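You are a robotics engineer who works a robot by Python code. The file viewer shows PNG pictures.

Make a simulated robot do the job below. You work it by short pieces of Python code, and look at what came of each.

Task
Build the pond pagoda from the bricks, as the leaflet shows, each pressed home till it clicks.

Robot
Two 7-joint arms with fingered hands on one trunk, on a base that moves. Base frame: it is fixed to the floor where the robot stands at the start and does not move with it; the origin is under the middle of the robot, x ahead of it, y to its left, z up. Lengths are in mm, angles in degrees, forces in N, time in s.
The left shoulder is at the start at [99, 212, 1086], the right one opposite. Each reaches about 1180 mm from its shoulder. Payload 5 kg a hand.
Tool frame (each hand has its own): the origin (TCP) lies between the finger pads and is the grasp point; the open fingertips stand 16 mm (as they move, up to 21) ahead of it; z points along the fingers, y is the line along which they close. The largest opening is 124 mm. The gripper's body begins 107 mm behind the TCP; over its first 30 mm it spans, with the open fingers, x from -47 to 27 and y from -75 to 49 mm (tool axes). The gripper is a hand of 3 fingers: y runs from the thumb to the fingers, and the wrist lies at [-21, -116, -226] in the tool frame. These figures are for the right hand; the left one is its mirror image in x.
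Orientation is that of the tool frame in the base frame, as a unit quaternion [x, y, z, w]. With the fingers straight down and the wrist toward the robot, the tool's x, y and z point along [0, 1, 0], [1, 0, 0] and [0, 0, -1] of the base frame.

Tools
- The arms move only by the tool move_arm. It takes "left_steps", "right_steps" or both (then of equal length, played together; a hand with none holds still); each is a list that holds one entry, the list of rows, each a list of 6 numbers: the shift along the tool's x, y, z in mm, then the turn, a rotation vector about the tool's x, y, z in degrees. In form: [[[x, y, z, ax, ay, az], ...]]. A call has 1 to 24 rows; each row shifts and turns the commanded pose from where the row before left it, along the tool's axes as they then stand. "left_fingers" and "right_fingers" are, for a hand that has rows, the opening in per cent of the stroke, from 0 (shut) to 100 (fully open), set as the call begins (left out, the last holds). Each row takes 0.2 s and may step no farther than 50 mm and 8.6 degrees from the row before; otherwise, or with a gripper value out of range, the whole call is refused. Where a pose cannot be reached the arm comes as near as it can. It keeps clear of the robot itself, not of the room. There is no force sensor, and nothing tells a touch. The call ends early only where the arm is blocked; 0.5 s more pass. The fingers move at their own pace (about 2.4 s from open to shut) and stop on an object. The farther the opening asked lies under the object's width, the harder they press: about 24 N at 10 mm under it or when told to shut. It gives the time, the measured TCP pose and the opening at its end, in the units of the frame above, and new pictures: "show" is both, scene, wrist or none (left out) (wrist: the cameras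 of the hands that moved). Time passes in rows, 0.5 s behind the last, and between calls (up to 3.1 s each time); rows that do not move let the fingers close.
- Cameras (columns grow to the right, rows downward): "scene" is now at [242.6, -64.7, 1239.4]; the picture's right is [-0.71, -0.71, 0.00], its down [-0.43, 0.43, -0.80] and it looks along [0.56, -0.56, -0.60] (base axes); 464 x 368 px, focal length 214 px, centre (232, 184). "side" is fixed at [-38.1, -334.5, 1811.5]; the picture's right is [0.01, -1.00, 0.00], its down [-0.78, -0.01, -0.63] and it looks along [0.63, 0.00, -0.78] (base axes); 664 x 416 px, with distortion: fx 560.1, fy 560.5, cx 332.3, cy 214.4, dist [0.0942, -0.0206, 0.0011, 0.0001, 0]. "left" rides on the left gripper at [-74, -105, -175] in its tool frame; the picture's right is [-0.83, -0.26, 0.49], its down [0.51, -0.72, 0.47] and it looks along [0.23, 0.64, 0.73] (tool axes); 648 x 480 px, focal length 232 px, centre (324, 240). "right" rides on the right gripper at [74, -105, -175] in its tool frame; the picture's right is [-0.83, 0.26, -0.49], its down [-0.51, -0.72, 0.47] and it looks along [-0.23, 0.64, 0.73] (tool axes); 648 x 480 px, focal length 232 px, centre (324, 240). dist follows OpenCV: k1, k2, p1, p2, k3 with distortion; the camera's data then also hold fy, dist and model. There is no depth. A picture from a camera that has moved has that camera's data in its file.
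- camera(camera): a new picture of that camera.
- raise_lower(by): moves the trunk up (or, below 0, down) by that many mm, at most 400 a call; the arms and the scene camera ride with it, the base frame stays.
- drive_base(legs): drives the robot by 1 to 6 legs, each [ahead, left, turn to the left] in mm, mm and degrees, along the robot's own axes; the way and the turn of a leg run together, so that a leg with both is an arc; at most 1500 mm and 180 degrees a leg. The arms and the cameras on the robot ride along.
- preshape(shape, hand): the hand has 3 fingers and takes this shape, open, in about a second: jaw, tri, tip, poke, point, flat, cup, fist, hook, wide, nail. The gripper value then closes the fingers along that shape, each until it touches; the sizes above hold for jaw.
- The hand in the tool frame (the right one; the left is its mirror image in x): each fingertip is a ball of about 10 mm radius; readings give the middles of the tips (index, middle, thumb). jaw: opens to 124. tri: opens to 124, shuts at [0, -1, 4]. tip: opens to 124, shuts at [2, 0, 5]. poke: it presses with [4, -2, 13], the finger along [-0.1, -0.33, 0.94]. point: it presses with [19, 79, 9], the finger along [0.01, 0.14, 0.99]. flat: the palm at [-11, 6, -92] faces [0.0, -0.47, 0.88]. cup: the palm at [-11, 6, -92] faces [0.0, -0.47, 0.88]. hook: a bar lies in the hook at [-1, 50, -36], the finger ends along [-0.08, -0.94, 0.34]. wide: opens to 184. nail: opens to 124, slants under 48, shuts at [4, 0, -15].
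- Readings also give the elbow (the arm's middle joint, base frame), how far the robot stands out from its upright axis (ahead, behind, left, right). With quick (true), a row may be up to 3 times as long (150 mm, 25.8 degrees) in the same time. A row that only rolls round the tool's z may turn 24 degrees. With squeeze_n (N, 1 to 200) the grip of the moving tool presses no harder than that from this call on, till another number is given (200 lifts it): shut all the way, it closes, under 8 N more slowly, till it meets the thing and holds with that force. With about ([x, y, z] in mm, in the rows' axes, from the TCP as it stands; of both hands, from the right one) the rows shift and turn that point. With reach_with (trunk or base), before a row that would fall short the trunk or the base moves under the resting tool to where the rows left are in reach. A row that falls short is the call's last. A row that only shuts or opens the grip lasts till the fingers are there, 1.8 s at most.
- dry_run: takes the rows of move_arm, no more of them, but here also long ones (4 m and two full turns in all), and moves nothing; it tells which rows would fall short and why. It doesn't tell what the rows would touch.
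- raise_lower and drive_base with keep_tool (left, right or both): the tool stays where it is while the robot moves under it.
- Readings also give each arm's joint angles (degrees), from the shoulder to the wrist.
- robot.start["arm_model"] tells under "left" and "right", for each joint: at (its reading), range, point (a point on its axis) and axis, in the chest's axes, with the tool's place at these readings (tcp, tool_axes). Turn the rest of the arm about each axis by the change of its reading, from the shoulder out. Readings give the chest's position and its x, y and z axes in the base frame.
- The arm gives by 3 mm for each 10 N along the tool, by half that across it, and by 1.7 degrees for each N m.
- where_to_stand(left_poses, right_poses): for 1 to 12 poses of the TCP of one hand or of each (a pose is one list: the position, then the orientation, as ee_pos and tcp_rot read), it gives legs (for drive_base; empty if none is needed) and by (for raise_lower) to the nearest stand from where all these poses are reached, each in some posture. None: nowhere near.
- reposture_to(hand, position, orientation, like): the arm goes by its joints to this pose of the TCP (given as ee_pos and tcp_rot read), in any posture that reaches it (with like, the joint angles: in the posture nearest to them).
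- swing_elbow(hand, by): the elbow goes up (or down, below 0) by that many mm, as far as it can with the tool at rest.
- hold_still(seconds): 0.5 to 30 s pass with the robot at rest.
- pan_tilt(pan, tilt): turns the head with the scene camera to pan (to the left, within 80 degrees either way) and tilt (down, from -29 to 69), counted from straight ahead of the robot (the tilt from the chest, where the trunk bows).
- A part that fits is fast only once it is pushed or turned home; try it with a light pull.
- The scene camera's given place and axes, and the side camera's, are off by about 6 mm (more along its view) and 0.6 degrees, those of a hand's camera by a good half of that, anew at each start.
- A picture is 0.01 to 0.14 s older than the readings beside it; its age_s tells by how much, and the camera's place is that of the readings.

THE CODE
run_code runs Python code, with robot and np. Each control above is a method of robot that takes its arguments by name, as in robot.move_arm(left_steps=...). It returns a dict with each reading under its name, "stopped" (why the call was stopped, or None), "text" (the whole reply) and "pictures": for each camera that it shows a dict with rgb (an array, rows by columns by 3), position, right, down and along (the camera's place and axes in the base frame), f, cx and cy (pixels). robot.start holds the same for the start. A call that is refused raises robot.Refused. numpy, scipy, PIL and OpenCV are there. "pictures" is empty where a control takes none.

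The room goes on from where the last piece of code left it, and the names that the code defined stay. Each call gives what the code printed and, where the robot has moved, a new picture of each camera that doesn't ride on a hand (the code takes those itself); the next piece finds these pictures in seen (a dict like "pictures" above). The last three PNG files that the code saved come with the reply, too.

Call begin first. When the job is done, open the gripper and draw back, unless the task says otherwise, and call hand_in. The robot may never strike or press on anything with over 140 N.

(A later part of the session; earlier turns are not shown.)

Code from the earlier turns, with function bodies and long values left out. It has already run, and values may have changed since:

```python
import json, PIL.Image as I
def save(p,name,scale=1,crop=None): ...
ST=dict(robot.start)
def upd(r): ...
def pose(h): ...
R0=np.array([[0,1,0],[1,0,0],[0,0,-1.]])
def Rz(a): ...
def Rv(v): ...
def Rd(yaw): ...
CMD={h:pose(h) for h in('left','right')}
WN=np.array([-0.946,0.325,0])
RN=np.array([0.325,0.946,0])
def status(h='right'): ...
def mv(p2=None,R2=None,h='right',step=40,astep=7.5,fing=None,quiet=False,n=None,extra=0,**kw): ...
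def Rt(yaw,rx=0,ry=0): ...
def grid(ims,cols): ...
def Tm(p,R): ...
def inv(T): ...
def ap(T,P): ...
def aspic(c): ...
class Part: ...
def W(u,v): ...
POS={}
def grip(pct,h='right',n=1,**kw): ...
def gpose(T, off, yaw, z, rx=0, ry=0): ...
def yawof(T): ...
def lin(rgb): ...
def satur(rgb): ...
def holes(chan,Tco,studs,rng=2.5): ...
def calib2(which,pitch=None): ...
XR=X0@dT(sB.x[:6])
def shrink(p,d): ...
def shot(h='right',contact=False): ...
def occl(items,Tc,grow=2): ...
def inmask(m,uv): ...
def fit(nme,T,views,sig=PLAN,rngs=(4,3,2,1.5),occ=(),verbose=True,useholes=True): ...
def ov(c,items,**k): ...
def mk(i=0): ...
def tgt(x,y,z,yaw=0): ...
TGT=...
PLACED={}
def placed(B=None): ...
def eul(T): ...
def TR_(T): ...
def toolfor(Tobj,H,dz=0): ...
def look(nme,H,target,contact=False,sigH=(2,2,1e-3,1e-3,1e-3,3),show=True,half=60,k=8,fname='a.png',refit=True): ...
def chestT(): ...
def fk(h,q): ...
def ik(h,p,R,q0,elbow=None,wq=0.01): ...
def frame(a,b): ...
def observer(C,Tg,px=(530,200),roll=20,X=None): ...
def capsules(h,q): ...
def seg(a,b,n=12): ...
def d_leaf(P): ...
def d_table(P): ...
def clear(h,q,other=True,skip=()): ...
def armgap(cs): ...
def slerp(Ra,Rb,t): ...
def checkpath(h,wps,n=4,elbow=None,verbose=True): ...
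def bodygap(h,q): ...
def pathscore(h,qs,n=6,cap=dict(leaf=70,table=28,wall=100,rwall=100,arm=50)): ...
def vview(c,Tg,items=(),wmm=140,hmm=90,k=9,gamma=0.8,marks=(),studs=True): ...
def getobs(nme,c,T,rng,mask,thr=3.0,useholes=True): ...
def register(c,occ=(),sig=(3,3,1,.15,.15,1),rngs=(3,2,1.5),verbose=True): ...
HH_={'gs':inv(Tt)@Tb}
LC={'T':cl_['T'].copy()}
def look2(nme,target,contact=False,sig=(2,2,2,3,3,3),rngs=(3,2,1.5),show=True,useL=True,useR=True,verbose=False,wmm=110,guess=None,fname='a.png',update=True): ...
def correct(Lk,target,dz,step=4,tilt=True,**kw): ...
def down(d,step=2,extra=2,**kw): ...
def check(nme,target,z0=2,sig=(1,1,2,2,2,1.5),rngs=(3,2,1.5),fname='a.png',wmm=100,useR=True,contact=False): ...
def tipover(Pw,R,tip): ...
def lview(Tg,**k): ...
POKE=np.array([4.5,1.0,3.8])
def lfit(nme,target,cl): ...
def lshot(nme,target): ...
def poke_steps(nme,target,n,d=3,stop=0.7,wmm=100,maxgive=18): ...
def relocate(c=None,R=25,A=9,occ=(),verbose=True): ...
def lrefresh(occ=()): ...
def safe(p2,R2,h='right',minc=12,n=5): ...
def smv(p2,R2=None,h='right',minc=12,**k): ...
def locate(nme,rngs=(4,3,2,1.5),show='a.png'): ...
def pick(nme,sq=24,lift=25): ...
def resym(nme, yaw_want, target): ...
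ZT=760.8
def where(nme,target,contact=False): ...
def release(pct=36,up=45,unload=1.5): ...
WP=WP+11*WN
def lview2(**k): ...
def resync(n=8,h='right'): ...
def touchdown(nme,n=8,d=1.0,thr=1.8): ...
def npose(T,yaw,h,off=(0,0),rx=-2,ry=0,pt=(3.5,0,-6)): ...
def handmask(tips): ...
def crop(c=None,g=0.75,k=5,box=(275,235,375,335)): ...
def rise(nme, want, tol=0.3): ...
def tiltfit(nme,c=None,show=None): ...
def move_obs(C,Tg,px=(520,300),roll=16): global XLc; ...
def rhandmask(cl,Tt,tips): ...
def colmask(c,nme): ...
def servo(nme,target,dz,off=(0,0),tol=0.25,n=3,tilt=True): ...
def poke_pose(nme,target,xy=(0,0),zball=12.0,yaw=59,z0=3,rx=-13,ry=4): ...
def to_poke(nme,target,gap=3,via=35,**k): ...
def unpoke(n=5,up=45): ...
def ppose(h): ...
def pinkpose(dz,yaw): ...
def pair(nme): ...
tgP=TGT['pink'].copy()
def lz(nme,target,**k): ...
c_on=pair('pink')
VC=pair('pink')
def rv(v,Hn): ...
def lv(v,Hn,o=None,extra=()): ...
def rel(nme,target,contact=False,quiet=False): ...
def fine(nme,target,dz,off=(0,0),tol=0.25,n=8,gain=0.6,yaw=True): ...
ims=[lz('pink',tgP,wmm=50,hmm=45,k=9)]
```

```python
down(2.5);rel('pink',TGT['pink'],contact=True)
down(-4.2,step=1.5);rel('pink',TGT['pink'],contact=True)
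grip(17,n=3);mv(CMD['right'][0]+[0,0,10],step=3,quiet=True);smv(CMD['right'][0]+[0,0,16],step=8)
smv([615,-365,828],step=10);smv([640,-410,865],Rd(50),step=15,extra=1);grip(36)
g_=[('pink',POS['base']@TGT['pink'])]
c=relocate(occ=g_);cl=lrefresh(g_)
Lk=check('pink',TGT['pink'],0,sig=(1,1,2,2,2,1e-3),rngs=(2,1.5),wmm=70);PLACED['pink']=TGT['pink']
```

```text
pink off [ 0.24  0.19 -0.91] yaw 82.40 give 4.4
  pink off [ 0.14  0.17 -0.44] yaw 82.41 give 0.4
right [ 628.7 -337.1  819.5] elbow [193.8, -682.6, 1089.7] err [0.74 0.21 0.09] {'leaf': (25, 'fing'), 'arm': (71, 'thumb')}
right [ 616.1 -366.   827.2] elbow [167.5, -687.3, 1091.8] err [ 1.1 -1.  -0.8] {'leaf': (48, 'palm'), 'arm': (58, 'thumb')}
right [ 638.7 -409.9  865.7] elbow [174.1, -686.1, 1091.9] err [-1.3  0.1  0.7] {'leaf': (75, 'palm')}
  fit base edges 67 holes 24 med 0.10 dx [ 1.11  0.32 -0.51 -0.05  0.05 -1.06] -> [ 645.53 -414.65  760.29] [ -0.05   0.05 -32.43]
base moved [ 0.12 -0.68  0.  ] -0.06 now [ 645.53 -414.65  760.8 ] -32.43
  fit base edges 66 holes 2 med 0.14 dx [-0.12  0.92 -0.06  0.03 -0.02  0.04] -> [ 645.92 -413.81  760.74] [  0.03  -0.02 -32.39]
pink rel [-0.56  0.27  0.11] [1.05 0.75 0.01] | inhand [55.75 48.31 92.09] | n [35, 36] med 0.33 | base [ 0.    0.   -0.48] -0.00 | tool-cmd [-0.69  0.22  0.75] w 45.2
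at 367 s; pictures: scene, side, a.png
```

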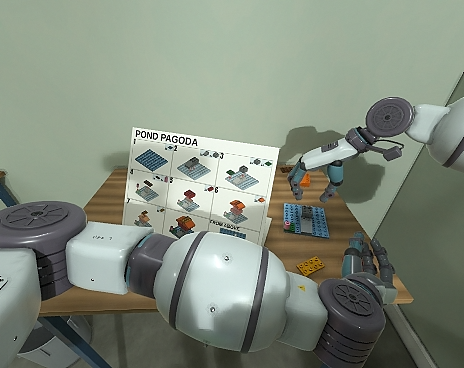

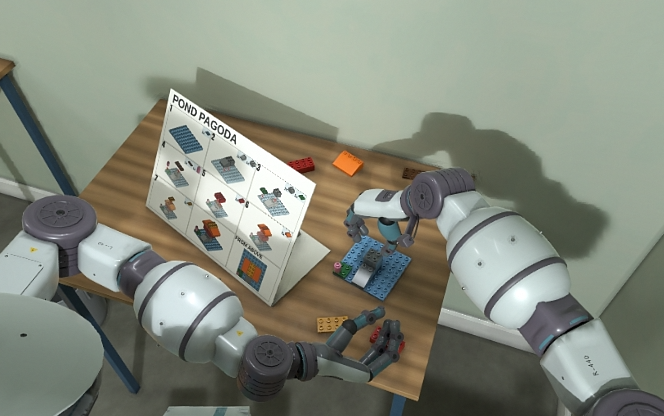

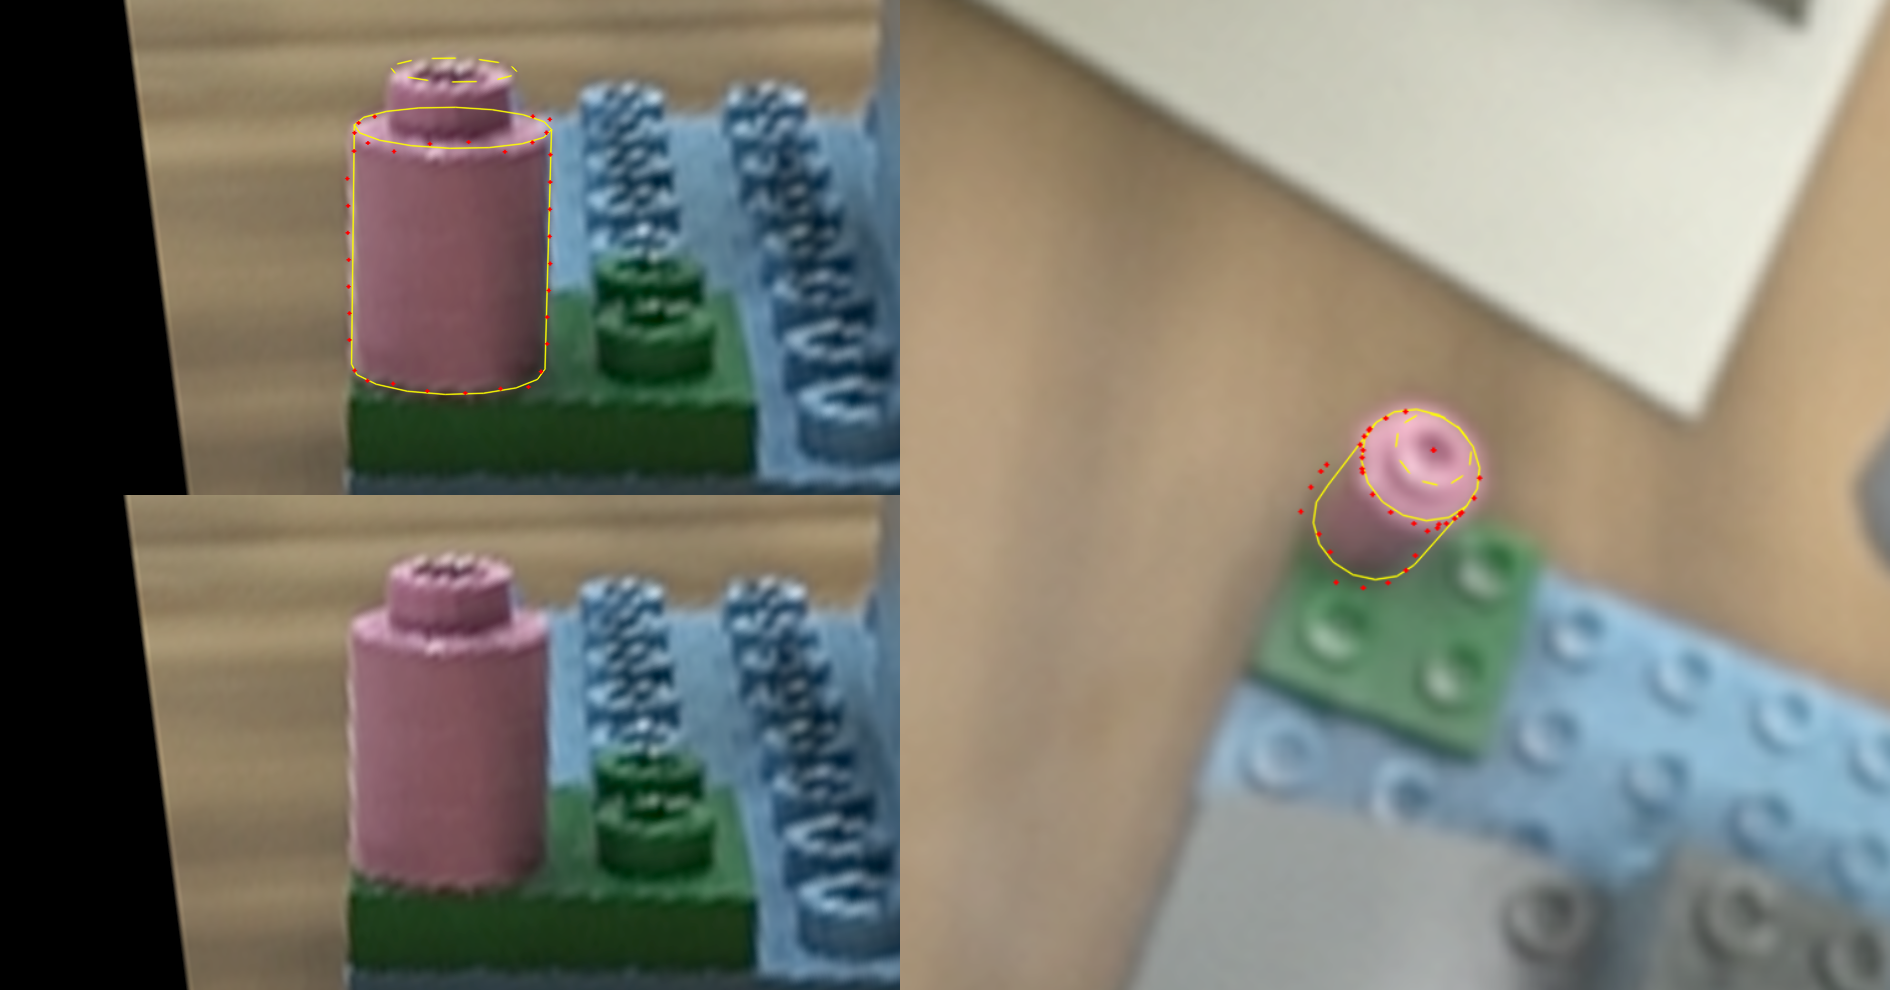

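```python
smv([760,-480,880],Rt(65,0,-15))
upd(robot.preshape(shape='poke',hand='right'));upd(robot.hold_still(seconds=1))
Rb=Rt(70,0,-15)
smv(tipover(POS['brown'][:3,3]+[0,0,70]+WN*15+RN*-20,Rb,POKE),Rb,step=20,extra=2)
c=locate('brown',rngs=(6,4,3,2,1.5))
POS['or2']=fit('or2',POS['or2'],[c]);POS['or1']=fit('or1',POS['or1'],[c]);save(c,'b.png',1.5)
print((POS['brown'][:3,3]-WP)@WN)
```

```text
right [ 760.9 -481.   879.6] elbow [244.2, -666.6, 1101.5] err [ 0.9 -1.  -0.4] {}
right [ 908.1 -548.6  836.4] elbow [394.5, -588.0, 1080.5] err [-0.08 -0.3   0.76] {'wall': (27, 'fing')}
  fit brown edges 106 holes 7 med 0.14 dx [ 1.65 -3.96 -0.    0.   -0.   -0.29] -> [ 921.81 -532.8   760.8 ] [  -0.      0.   -104.27]
  in tool [11.89 19.36 74.54]
  fit or2 edges 146 holes 4 med 0.11 dx [ 0.74  4.84 -0.    0.    0.    0.07] -> [ 828.93 -536.93  760.8 ] [   0.      0.   -123.93]
  fit or1 edges 128 holes 0 med 0.15 dx [-0.12 -3.37  0.    0.    0.    0.85] -> [ 952.44 -363.51  760.8 ] [  0.     0.   -40.76]
48.41912009682469
at 373 s; pictures: scene, side, a.png, b.png
```

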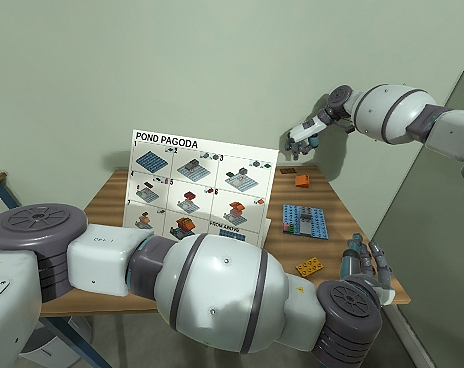

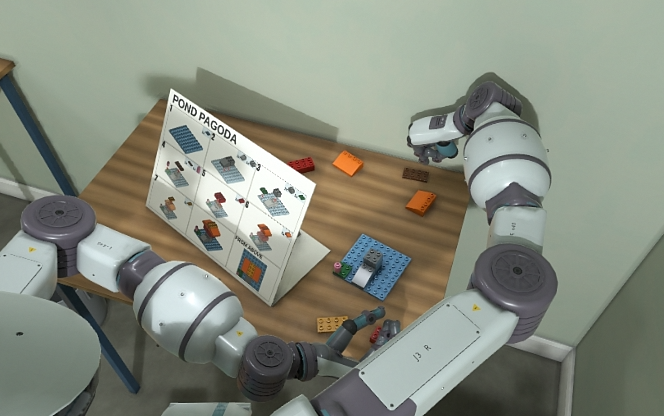

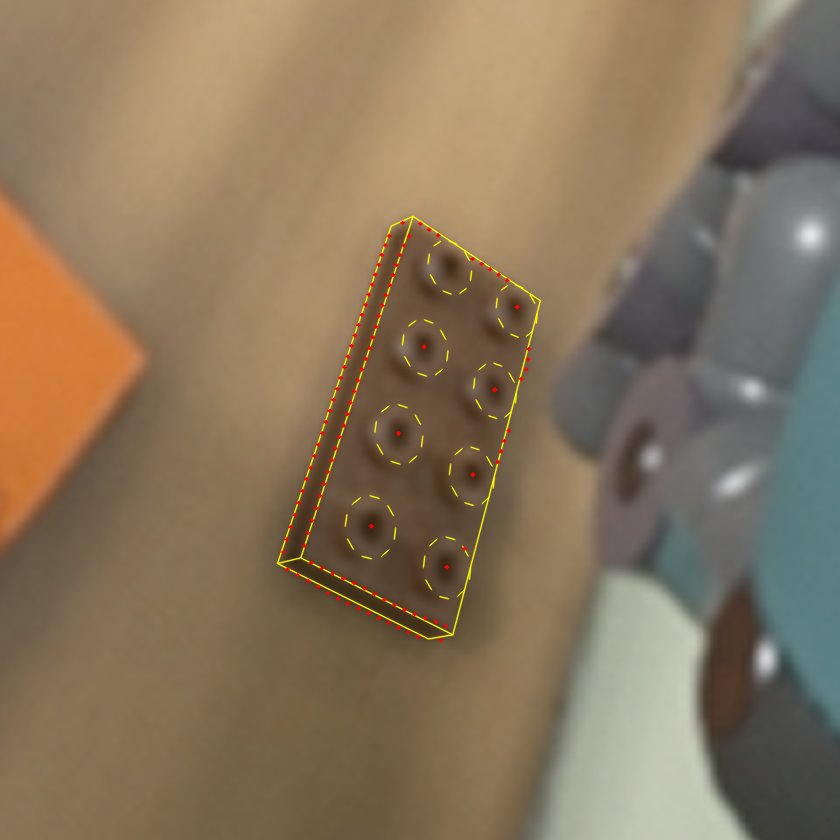

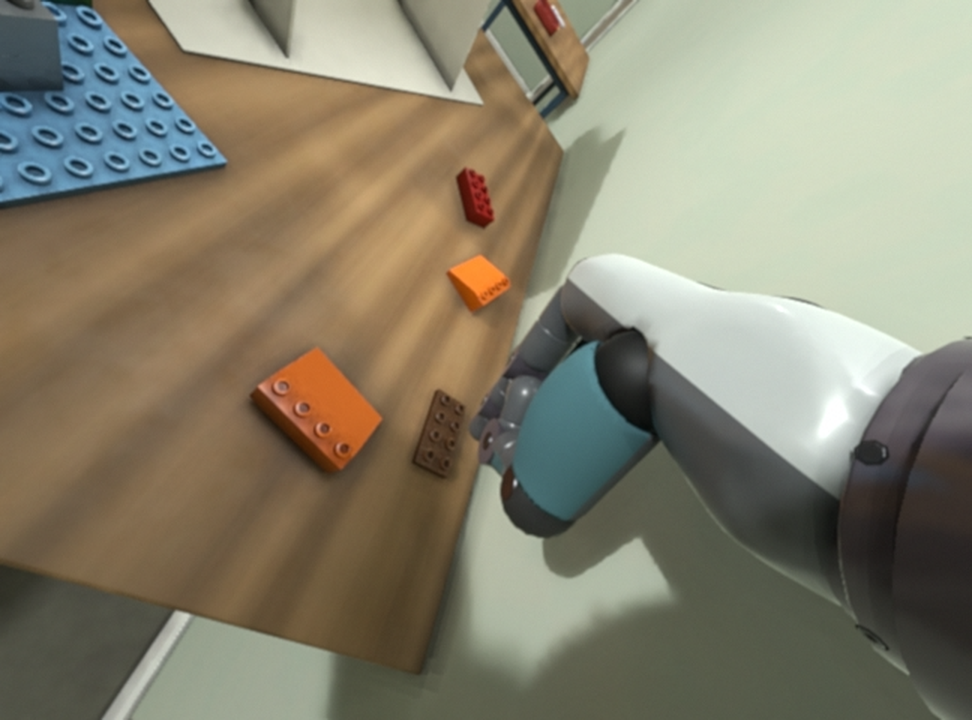

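```python
print(ST['robot x, y, heading'],ST['chest position'])
b0=POS['brown'][:3,3]+[0,0,6.4+12]-RN*2
smv(tipover(b0+[0,0,20],Rb,POKE),Rb,step=10,minc=5);smv(tipover(b0+[0,0,3],Rb,POKE),Rb,step=6,minc=5,extra=2)
base_g=pose('right')[0][2]-CMD['right'][0][2];ims=[crop(box=(265,225,385,345),k=4)]
for i in range(5):
    down(1.5);g=pose('right')[0][2]-CMD['right'][0][2];print(round(g,1),ST['right_fingertips'][0])
    if g>1.9 and i>=2: break
ims.append(crop(box=(265,225,385,345),k=4))
p=CMD['right'][0];mv(p+[-12,22,0],step=4,extra=1,quiet=True);ims.append(crop(box=(265,225,385,345),k=4));print(pose('right')[0]-CMD['right'][0])
I.fromarray(grid(ims,3)).save('a.png')
```

```text
[0.3, -2.1, 0.1] [80.7, -0.6, 1108.7]
right [ 923.1 -535.9  804.6] elbow [408.3, -573.5, 1058.7] err [-0.88  0.88  0.56] {'wall': (17, 'fing')}
right [ 923.8 -536.2  787.3] elbow [409.1, -571.9, 1053.9] err [-0.18  0.58  0.26] {'table': (75, 'palm'), 'wall': (16, 'fing')}
1.0 [5.1, 0.4, 4.2]
1.3 [5.1, 0.4, 4.2]
1.9 [5.1, 0.4, 4.2]
2.5 [4.8, 1.3, 4.0]
[-0.38  1.58  2.26]
at 381 s; pictures: scene, side, a.png
```

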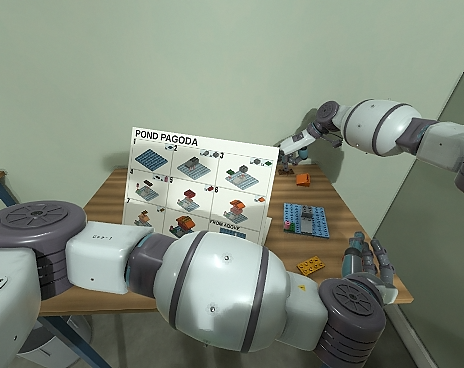

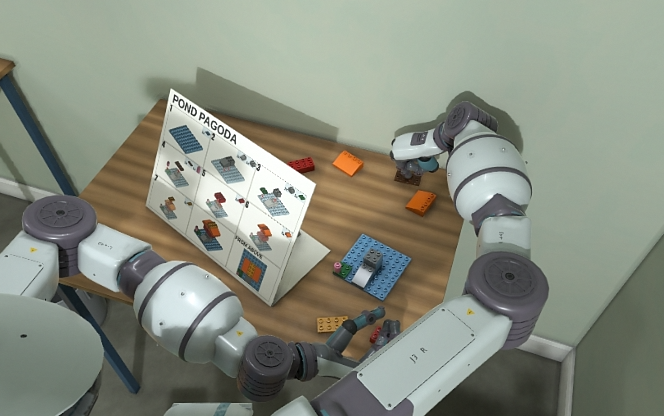

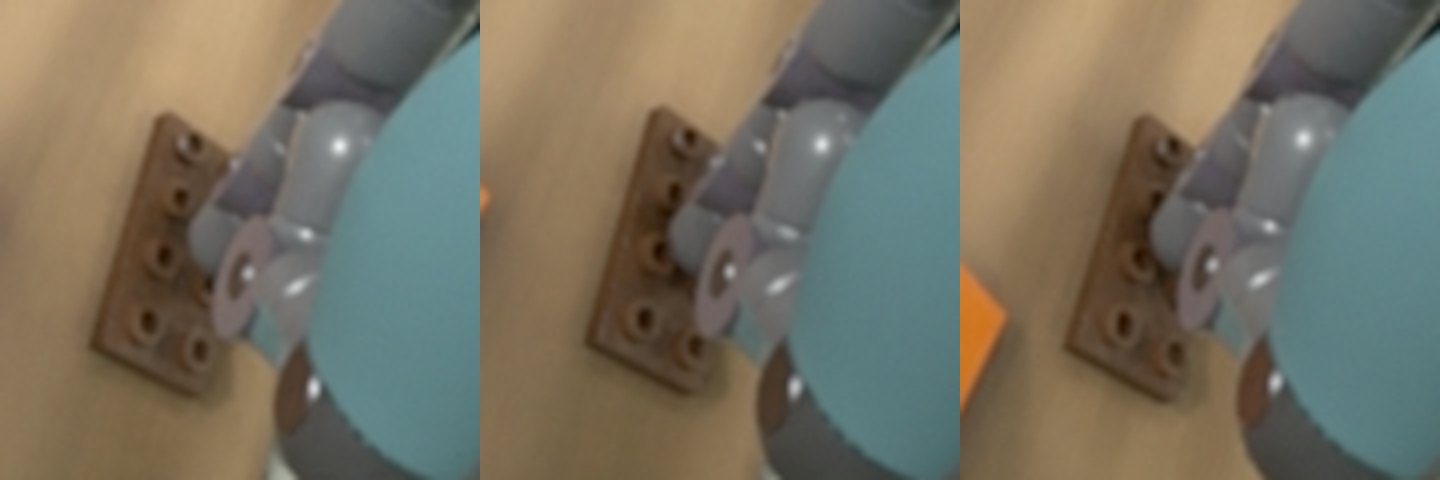

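```python
smv(CMD['right'][0]+[-25,54,0],step=6,minc=5);a=crop(box=(265,225,385,345),k=4)
smv(CMD['right'][0]+[-48,17,0],step=6,minc=5,extra=1);b=crop(box=(265,225,385,345),k=4)
down(-6,step=1.5);mv(CMD['right'][0]+[0,0,45],step=10,quiet=True)
smv([845,-470,840],Rd(-5),step=15,extra=1)
upd(robot.preshape(shape='nail',hand='right'));grip(35,n=3)
def search(nme,c,xy,yaws,R=8):
    best=None
    for yw in yaws:
        for dx in(-R,0,R):
            for dy in(-R,0,R):
                T=fit(nme,Tm((xy[0]+dx,xy[1]+dy,ZT),Rz(yw)),[c],rngs=(5,3,1.5),verbose=False);w=np.concatenate([o[4] for o in fit.obs]);s=(w*np.exp(-(fit.r/0.35)**2/2)).sum()
                if best is None or s>best[0]: best=(s,T)
    POS[nme]=best[1];print('search',nme,round(best[0]),best[1][:3,3],yawof(best[1]))
c=shot();search('brown',c,(837,-440),(-114,-104,-94),R=5)
locate('brown',rngs=(2,1.5))
I.fromarray(np.hstack([a,b])).save('b.png')
```

```text
right [ 885.8 -461.   783. ] elbow [373.4, -605.3, 1062.8] err [-1.18 -0.22  1.96] {'table': (69, 'palm'), 'wall': (76, 'fing')}
right [ 838.2 -441.8  783.6] elbow [332.0, -632.4, 1066.5] err [-0.78  1.98  2.56] {'table': (69, 'palm')}
right [ 843.  -468.2  841.2] elbow [314.8, -640.4, 1108.5] err [-2.   1.8  1.2] {'wall': (71, 'fing')}
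search brown 121 [ 835.92 -439.96  760.8 ] -105.83244155526299
  fit brown edges 112 holes 8 med 0.10 dx [ 0.04  0.01  0.    0.    0.   -0.11] -> [ 835.92 -440.    760.8 ] [   0.      0.   -105.94]
  in tool [ 28.39 -11.19  79.62]
at 395 s; pictures: scene, side, a.png, b.png
```

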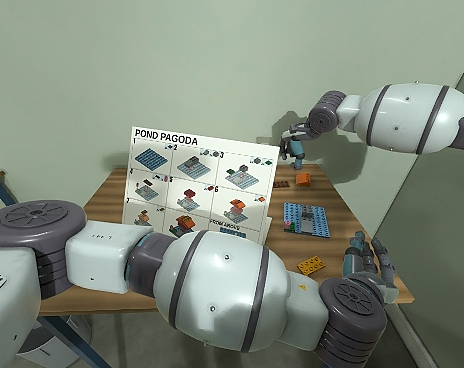

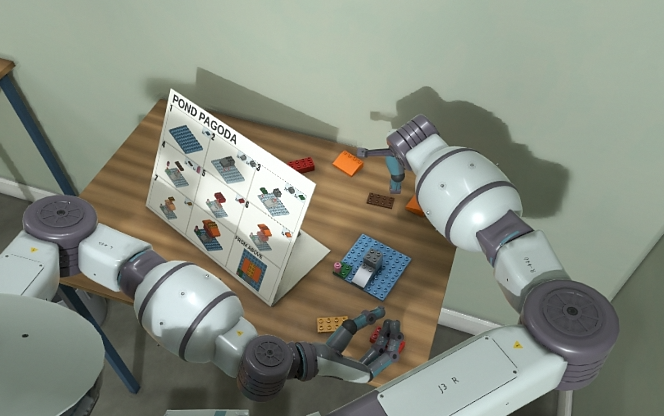

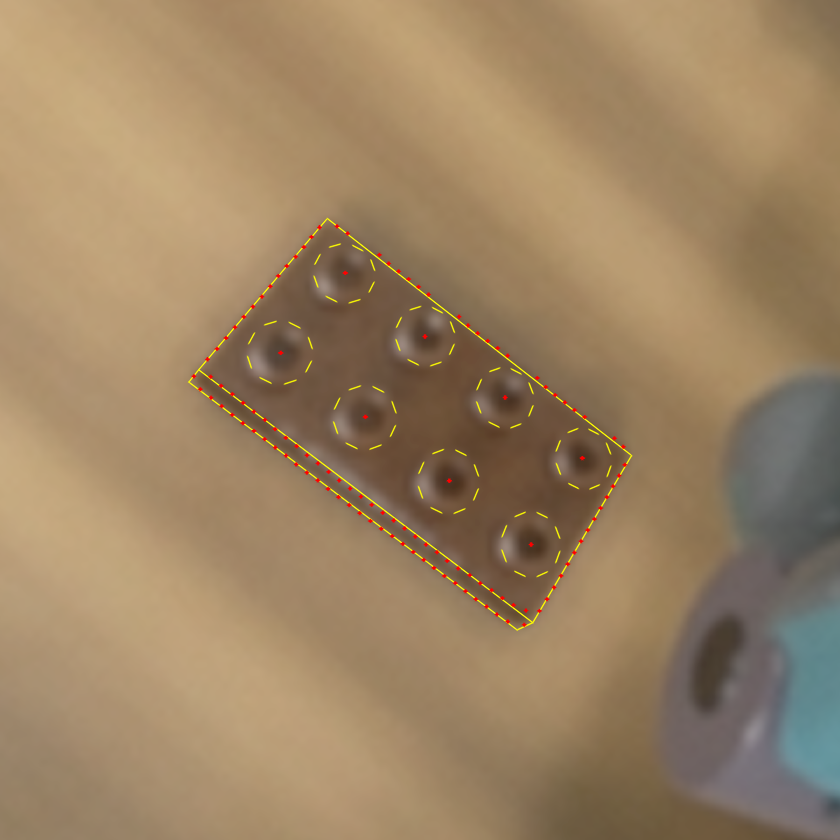

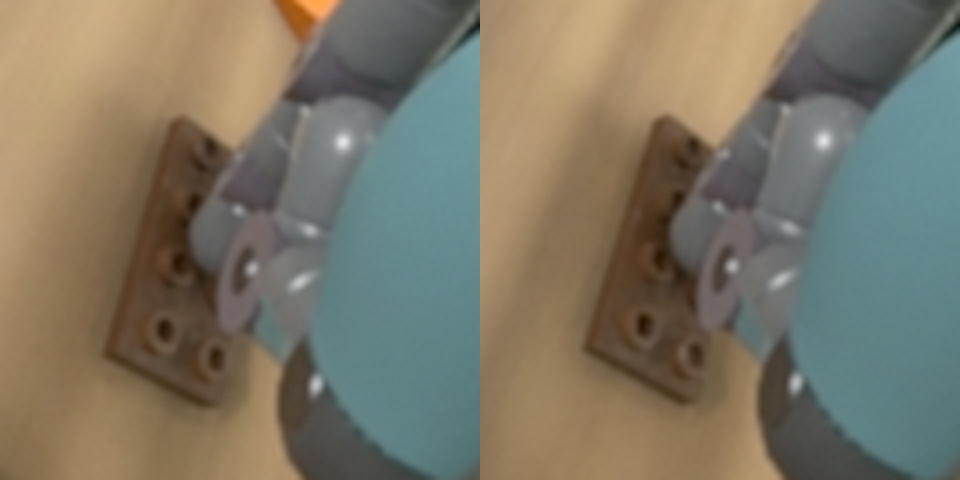

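```python
resync(5)
def nail_pick(nme,yaw,h=3.3):
    P=lambda hh:npose(POS[nme],yaw,hh,pt=(4.2,-1,-6))
    smv(*P(22),step=15);smv(*P(3),step=6,extra=2)
    c=locate(nme,rngs=(2,1.5),show=None);H=inv(Tm(*c['best']))@POS[nme]
    if abs(H[0,3]-4.2)>0.7 or abs(H[1,3]+1)>1.2: mv(*P(3),step=3,extra=2,quiet=True);c=locate(nme,rngs=(2,1.5),show=None)
    touchdown(nme,n=7,thr=1.6)
    c0=shot();T0=fit(nme,POS[nme],[c0],rngs=(3,2,1.5),verbose=False);T=T0
    for i in range(8):
        down(-1.0 if i else -2.5);c=shot();c['T']=c0['T'];T=fit(nme,T,[c],sig=(1e-3,1e-3,10,1e-3,1e-3,1e-3),rngs=(3,2,1.5),verbose=False);went=T0[2,3]-T[2,3]
        print(f"  rose {went:.2f} meas {pose('right')[0][2]-ZT:.1f}")
        if went>h-0.5: break
    locate(nme,rngs=(2,1.5),show=None)
nail_pick('brown',90)
pick('brown',sq=5,lift=14)
H=tiltfit('brown',show='a.png')
```

```text
resync [-1.33  1.27  1.63] [ 0.08 -0.06 -0.05]
right [ 836.1 -445.3  775.4] elbow [330.6, -631.5, 1087.4] err [ 0.17 -0.93 -1.44] {'leaf': (82, 'fore'), 'table': (63, 'palm'), 'wall': (87, 'fing')}
right [ 837.2 -444.5  757.2] elbow [331.1, -630.0, 1087.2] err [ 1.27 -0.13 -0.64] {'leaf': (82, 'cam'), 'table': (45, 'palm'), 'wall': (87, 'fing'), 'arm': (85, 'bulge')}
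  fit brown edges 82 holes 6 med 0.22 dx [-0.31  1.44  0.    0.   -0.    0.11] -> [ 837.39 -440.1   760.8 ] [   0.      0.   -105.84]
  in tool [ 4.49 -0.06 -3.14]
cmd 1.0 went 1.01 height -4.1 meas -5.0 cmdh -4.0
cmd 2.0 went 1.59 height -4.7 meas -5.4 cmdh -5.0
cmd 3.0 went 2.09 height -5.2 meas -5.5 cmdh -6.0
cmd 4.0 went 1.82 height -4.9 meas -5.5 cmdh -7.0
  rose 0.40 meas -4.9
  rose 0.43 meas -4.7
  rose 1.47 meas -3.8
  rose 2.44 meas -2.6
  rose 3.40 meas -1.6
  fit brown edges 82 holes 6 med 0.17 dx [ 0.18 -0.14  0.    0.   -0.   -0.1 ] -> [ 837.2  -440.23  760.8 ] [   0.      0.   -105.94]
  in tool [ 4.41  0.23 -1.09]
w 23.3 [[5.5, 21.6, -13.6], [-13.1, -5.2, -67.4], [2.6, -24.7, -15.8]]
  fit brown edges 65 holes 5 med 0.30 dx [-0.86 -1.94  0.    0.   -0.   -2.48] -> [ 835.76 -438.9   761.28] [  -0.01   -0.01 -108.42]
  fit brown edges 63 holes 4 med 0.40 dx [-0.01  0.53  0.    0.   -0.    0.49] -> [ 836.08 -438.81  775.14] [   0.02    0.02 -107.9 ]
H [ 5.27 -1.71 -1.16] [ 5.26 -1.18 -1.14] w 23.3
tilt 42 [   1.45   -0.49 -107.97] [ 5.17 -0.88 -1.11] 23.3
at 408 s; pictures: scene, side, p.png, a.png
```

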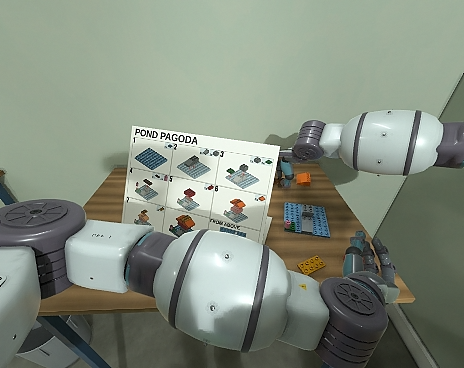

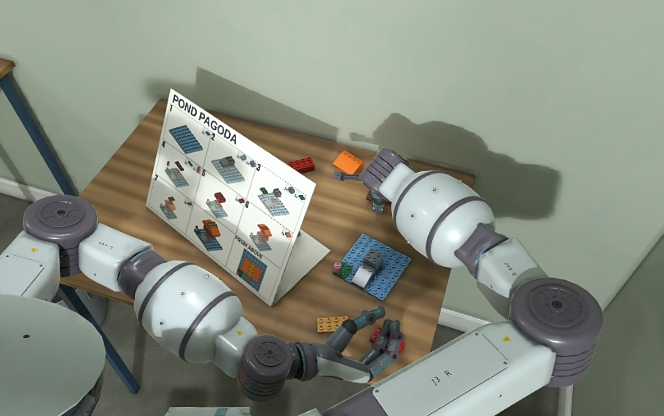

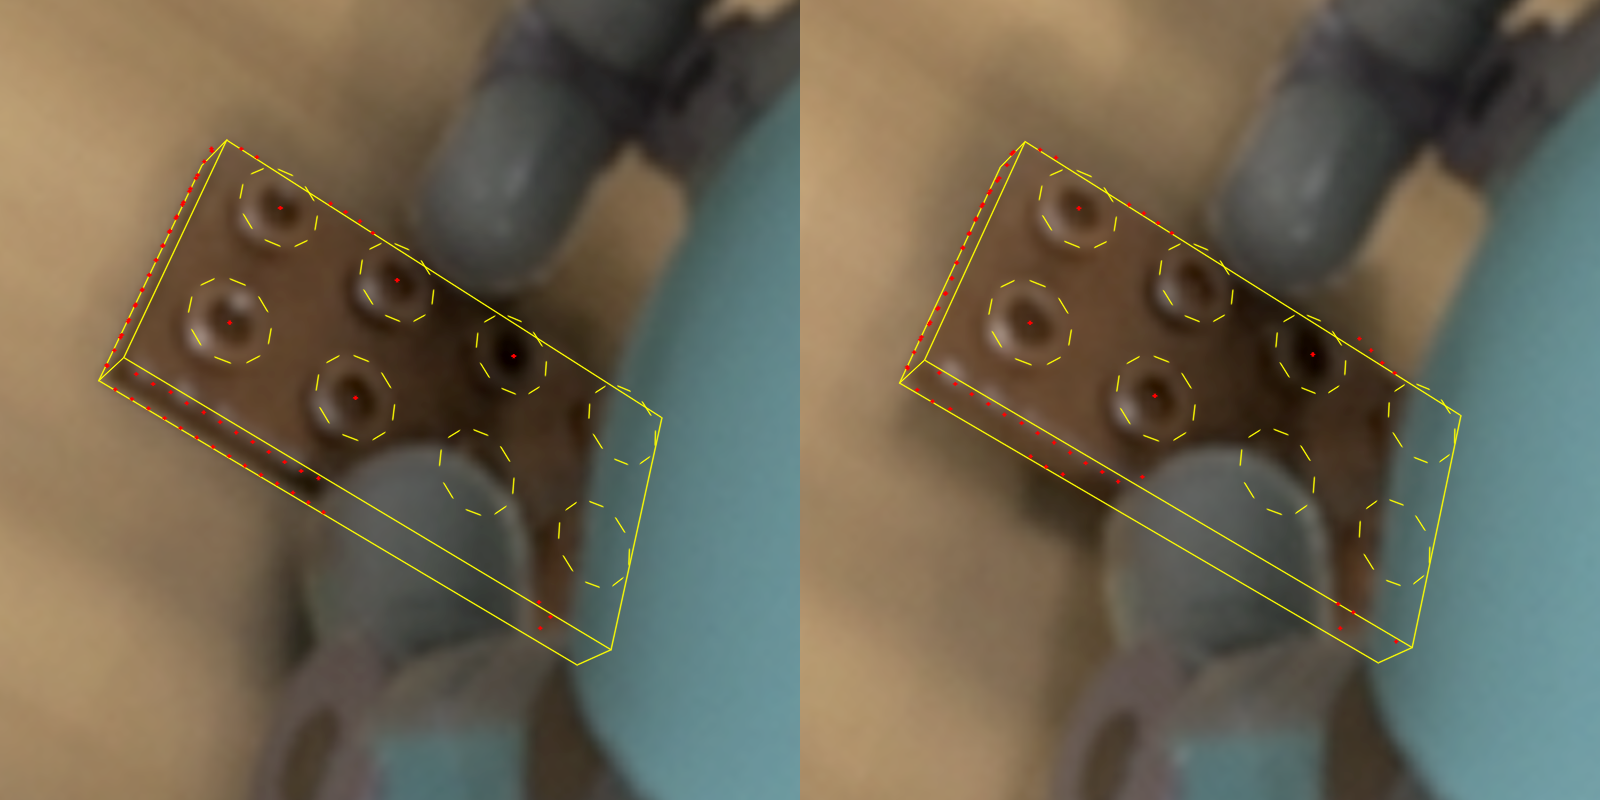

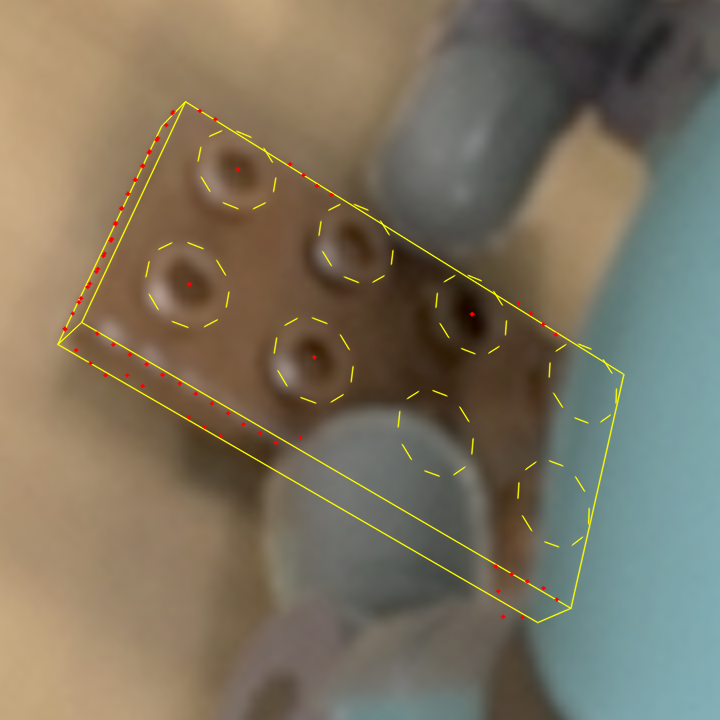

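```python
resym('brown',-32,TGT['brown'])
pB,RB=toolfor(POS['base']@TGT['brown'],HH_['brown']);print(pB,yawof(Tm(pB,RB))-90)
smv(CMD['right'][0]+[0,-5,60],step=12)
smv((730,-500,836),RB,step=18);smv((635,-460,836),RB,step=18);smv(pB+[-4,-4,28],RB,step=12);smv(pB+[0,0,14],RB,step=8,extra=2)
Lk=look2('brown',TGT['brown'],sig=(1.5,1.5,1.5,2,4,2),wmm=120)
```

```text
[ 643.92 -419.81  804.51] -30.426178334930974
right [ 835.9 -448.7  834.8] elbow [320.8, -635.3, 1105.9] err [-0.03  0.67  0.46] {'leaf': (82, 'cam'), 'wall': (86, 'fing')}
right [ 731.4 -499.8  835.7] elbow [228.0, -673.5, 1090.1] err [ 1.4  0.2 -0.3] {'leaf': (63, 'cam')}
right [ 634.  -459.8  835. ] elbow [168.3, -685.7, 1084.8] err [-1.   0.2 -1. ] {'leaf': (68, 'cam'), 'arm': (70, 'thumb')}
right [ 639.8 -423.8  831.4] elbow [200.2, -683.6, 1089.3] err [-0.12  0.01 -1.11] {'leaf': (47, 'cam'), 'arm': (71, 'thumb')}
right [ 642.3 -421.2  818. ] elbow [206.7, -679.8, 1090.8] err [-1.62 -1.39 -0.51] {'leaf': (40, 'cam'), 'arm': (65, 'wrist')}
brown rel [-3.07  0.39 13.02] [-0.2   0.81  1.54] | inhand [ 4.79 -1.29 -0.71] | n [74, 90] med 0.18 | base [0.19 1.82 0.2 ] -0.16 | tool-cmd [-1.64 -2.02 -0.53] w 23.2
at 415 s; pictures: scene, side, a.png
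```

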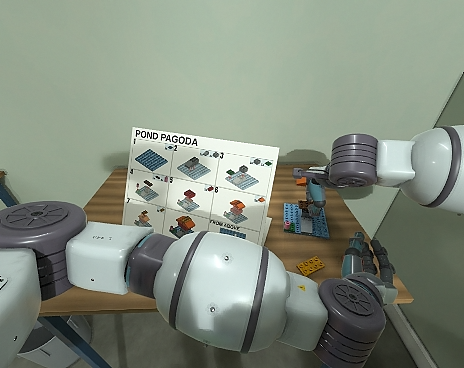

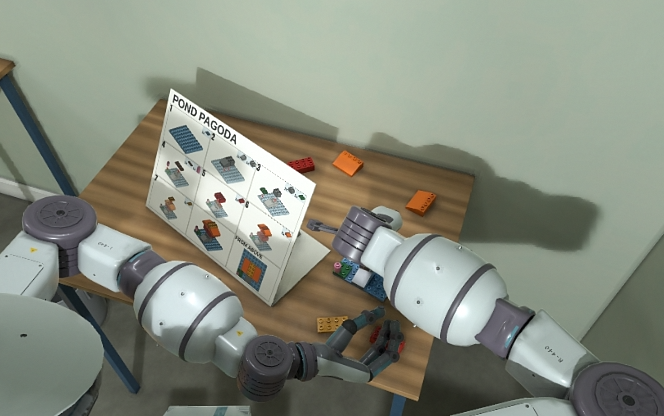

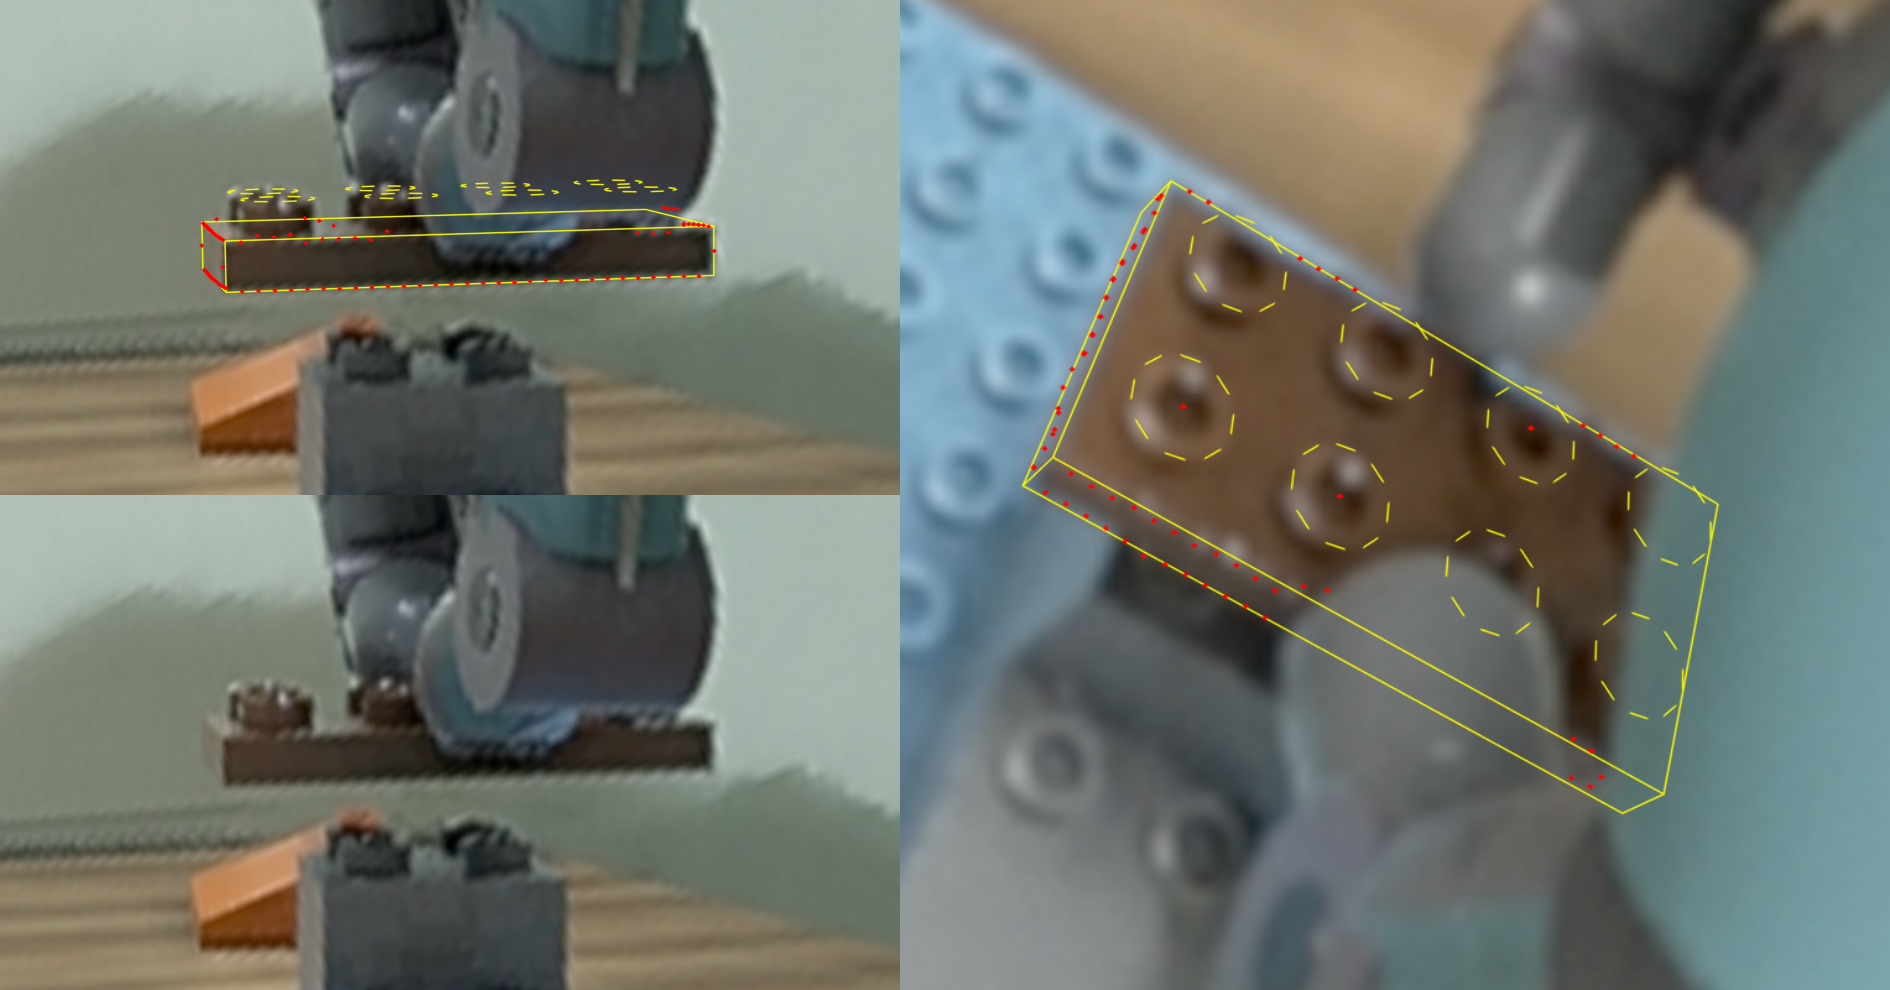

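```python
resync(4)
Lk=where('brown',TGT['brown']);correct(Lk,TGT['brown'],7.5)
Lk=look2('brown',TGT['brown'],sig=(1,1,1,1.5,2,1.5),wmm=120,show=False)
fine('brown',TGT['brown'],5.8)
def seat(nme,target,n=4,d=1.2,zstop=3.1,gmax=2.2):
    g0=pose('right')[0][2]-CMD['right'][0][2]
    for i in range(n):
        down(d);e,a,_=rel(nme,target,contact=True)
        if e[2]<zstop or pose('right')[0][2]-CMD['right'][0][2]-g0>gmax: break
seat('brown',TGT['brown'])
Lk=look2('brown',TGT['brown'],wmm=100,contact=True,sig=(.5,.5,.7,1,2,1),rngs=(2,1.5,1.2),update=False)
```

```text
resync [-0.33 -0.25 -0.73] [-0.21 -0.04  0.06]
  brown rel [-3.01  0.41 12.94] [-0.26  0.89  1.52] n 86 med 0.11 base [ 0.14  1.54 -0.13] give 0.2
brown rel [ 0.76 -0.47  6.93] [ 0.37 -0.25  0.57] | inhand [ 4.9  -1.22 -0.69] | n [71, 96] med 0.28 | base [ 0.15  1.47 -0.15] -0.17 | tool-cmd [-0.64 -1.37 -0.46] w 23.2
  brown off [0.49 0.75 6.89] yaw 0.57 give -1.5
  brown off [0.52 0.72 6.99] yaw 0.12 give -0.7
  brown off [-0.51  0.54  5.96] yaw 0.12 give -0.0
  brown off [-0.27 -0.47  5.97] yaw 0.10 give -0.0
  brown off [ 0.77 -0.23  5.86] yaw -0.40 give 0.1
  brown off [-0.33 -0.55  5.94] yaw 0.14 give -0.7
  brown off [ 0.72 -0.21  5.87] yaw 0.12 give 0.2
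  brown off [-0.6   0.54  5.93] yaw 0.11 give -0.8
  brown off [ 0.73 -0.08  4.58] yaw -0.41 give -0.2
  brown off [0.18 0.26 3.13] yaw -0.45 give 0.8
  brown off [0.12 0.27 3.02] yaw -0.45 give 1.8
brown rel [ 0.35 -0.26  3.41] [-0.45 -1.76  0.02] | inhand [ 4.99 -1.07 -1.09] | n [62, 89] med 0.24 | base [0.87 0.77 0.39] 0.03 | tool-cmd [-0.5  -1.28  1.03] w 23.2
at 424 s; pictures: scene, side, a.png
```

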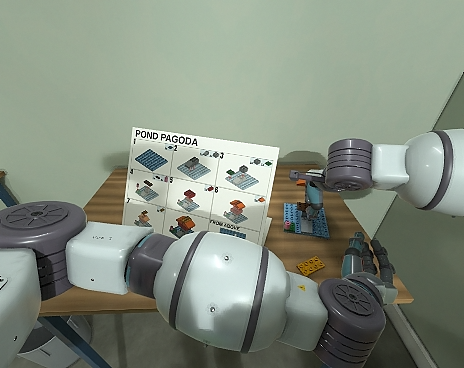

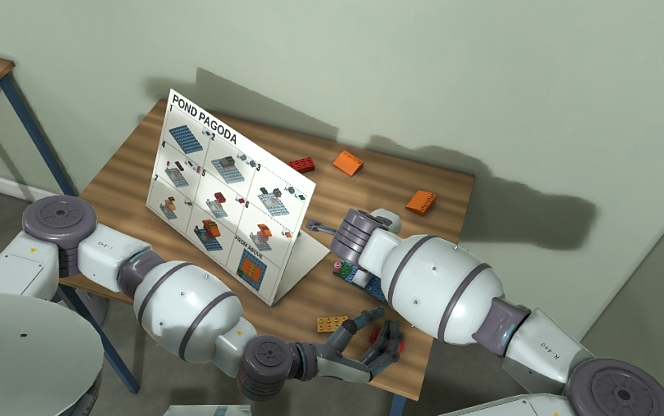

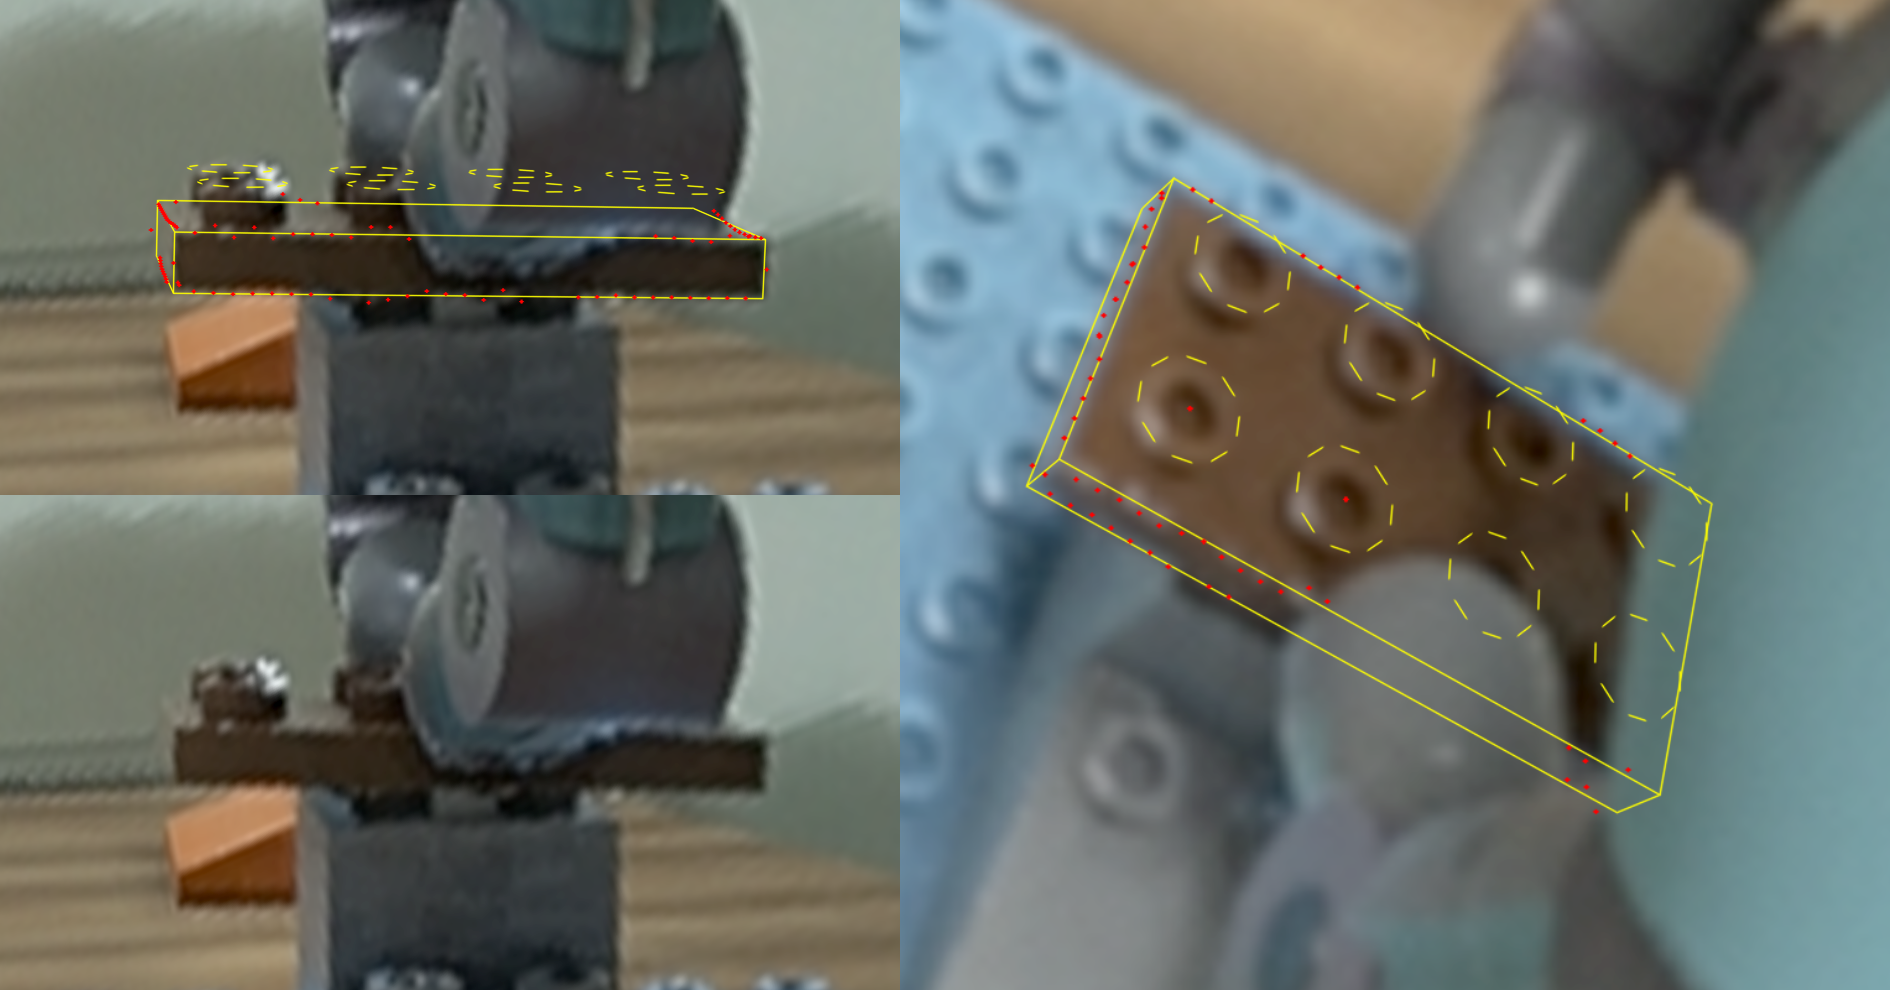

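```python
status()
```

```text
t424 right [ 644.4 -419.5  808.7] err [-0.28 -1.49  1.81] [-0.16  0.17 -0.2 ] w 23.2 q [126.4, 80.4, -99.1, 128.7, 45.5, -78.7, 87.8] elbow [ 214.  -674.4 1085.9] wall 242
at 424 s; pictures: none, as the robot has not moved
```

```python
print(np.array(ST['right_fingertips']))
down(-1.0);grip(29,n=3);print(ST['right_width'],np.array(ST['right_fingertips']))
im1=lz('brown',TGT['brown'],wmm=110,hmm=70,k=8)
mv(CMD['right'][0]+[0,0,10],step=3,quiet=True,extra=1)
im2=lz('brown',TGT['brown'],wmm=110,hmm=70,k=8)
I.fromarray(np.vstack([im1,im2])).save('a.png');status();print(clear('right',ST['right_joint angles']))
```

```text
[[  4.7  20.7 -13.5]
 [-13.1  -4.5 -69.3]
 [  2.2 -24.5 -16.2]]
35.9 [[  4.3  27.8 -15. ]
 [-12.7  -3.3 -56.5]
 [  2.1 -28.7 -15.7]]
t427 right [ 645.1 -418.6  817.1] err [ 0.42 -0.59 -0.79] [-0.16  0.17 -0.2 ] w 35.9 q [126.9, 80.5, -98.3, 129.0, 46.5, -79.6, 87.2] elbow [ 212.7 -678.2 1086.4] wall 238
{'leaf': (34, 'cam'), 'table': (106, 'palm'), 'wall': (278, 'fing'), 'rwall': (168, 'upper'), 'arm': (66, 'wrist')}
at 427 s; pictures: scene, side, a.png
```

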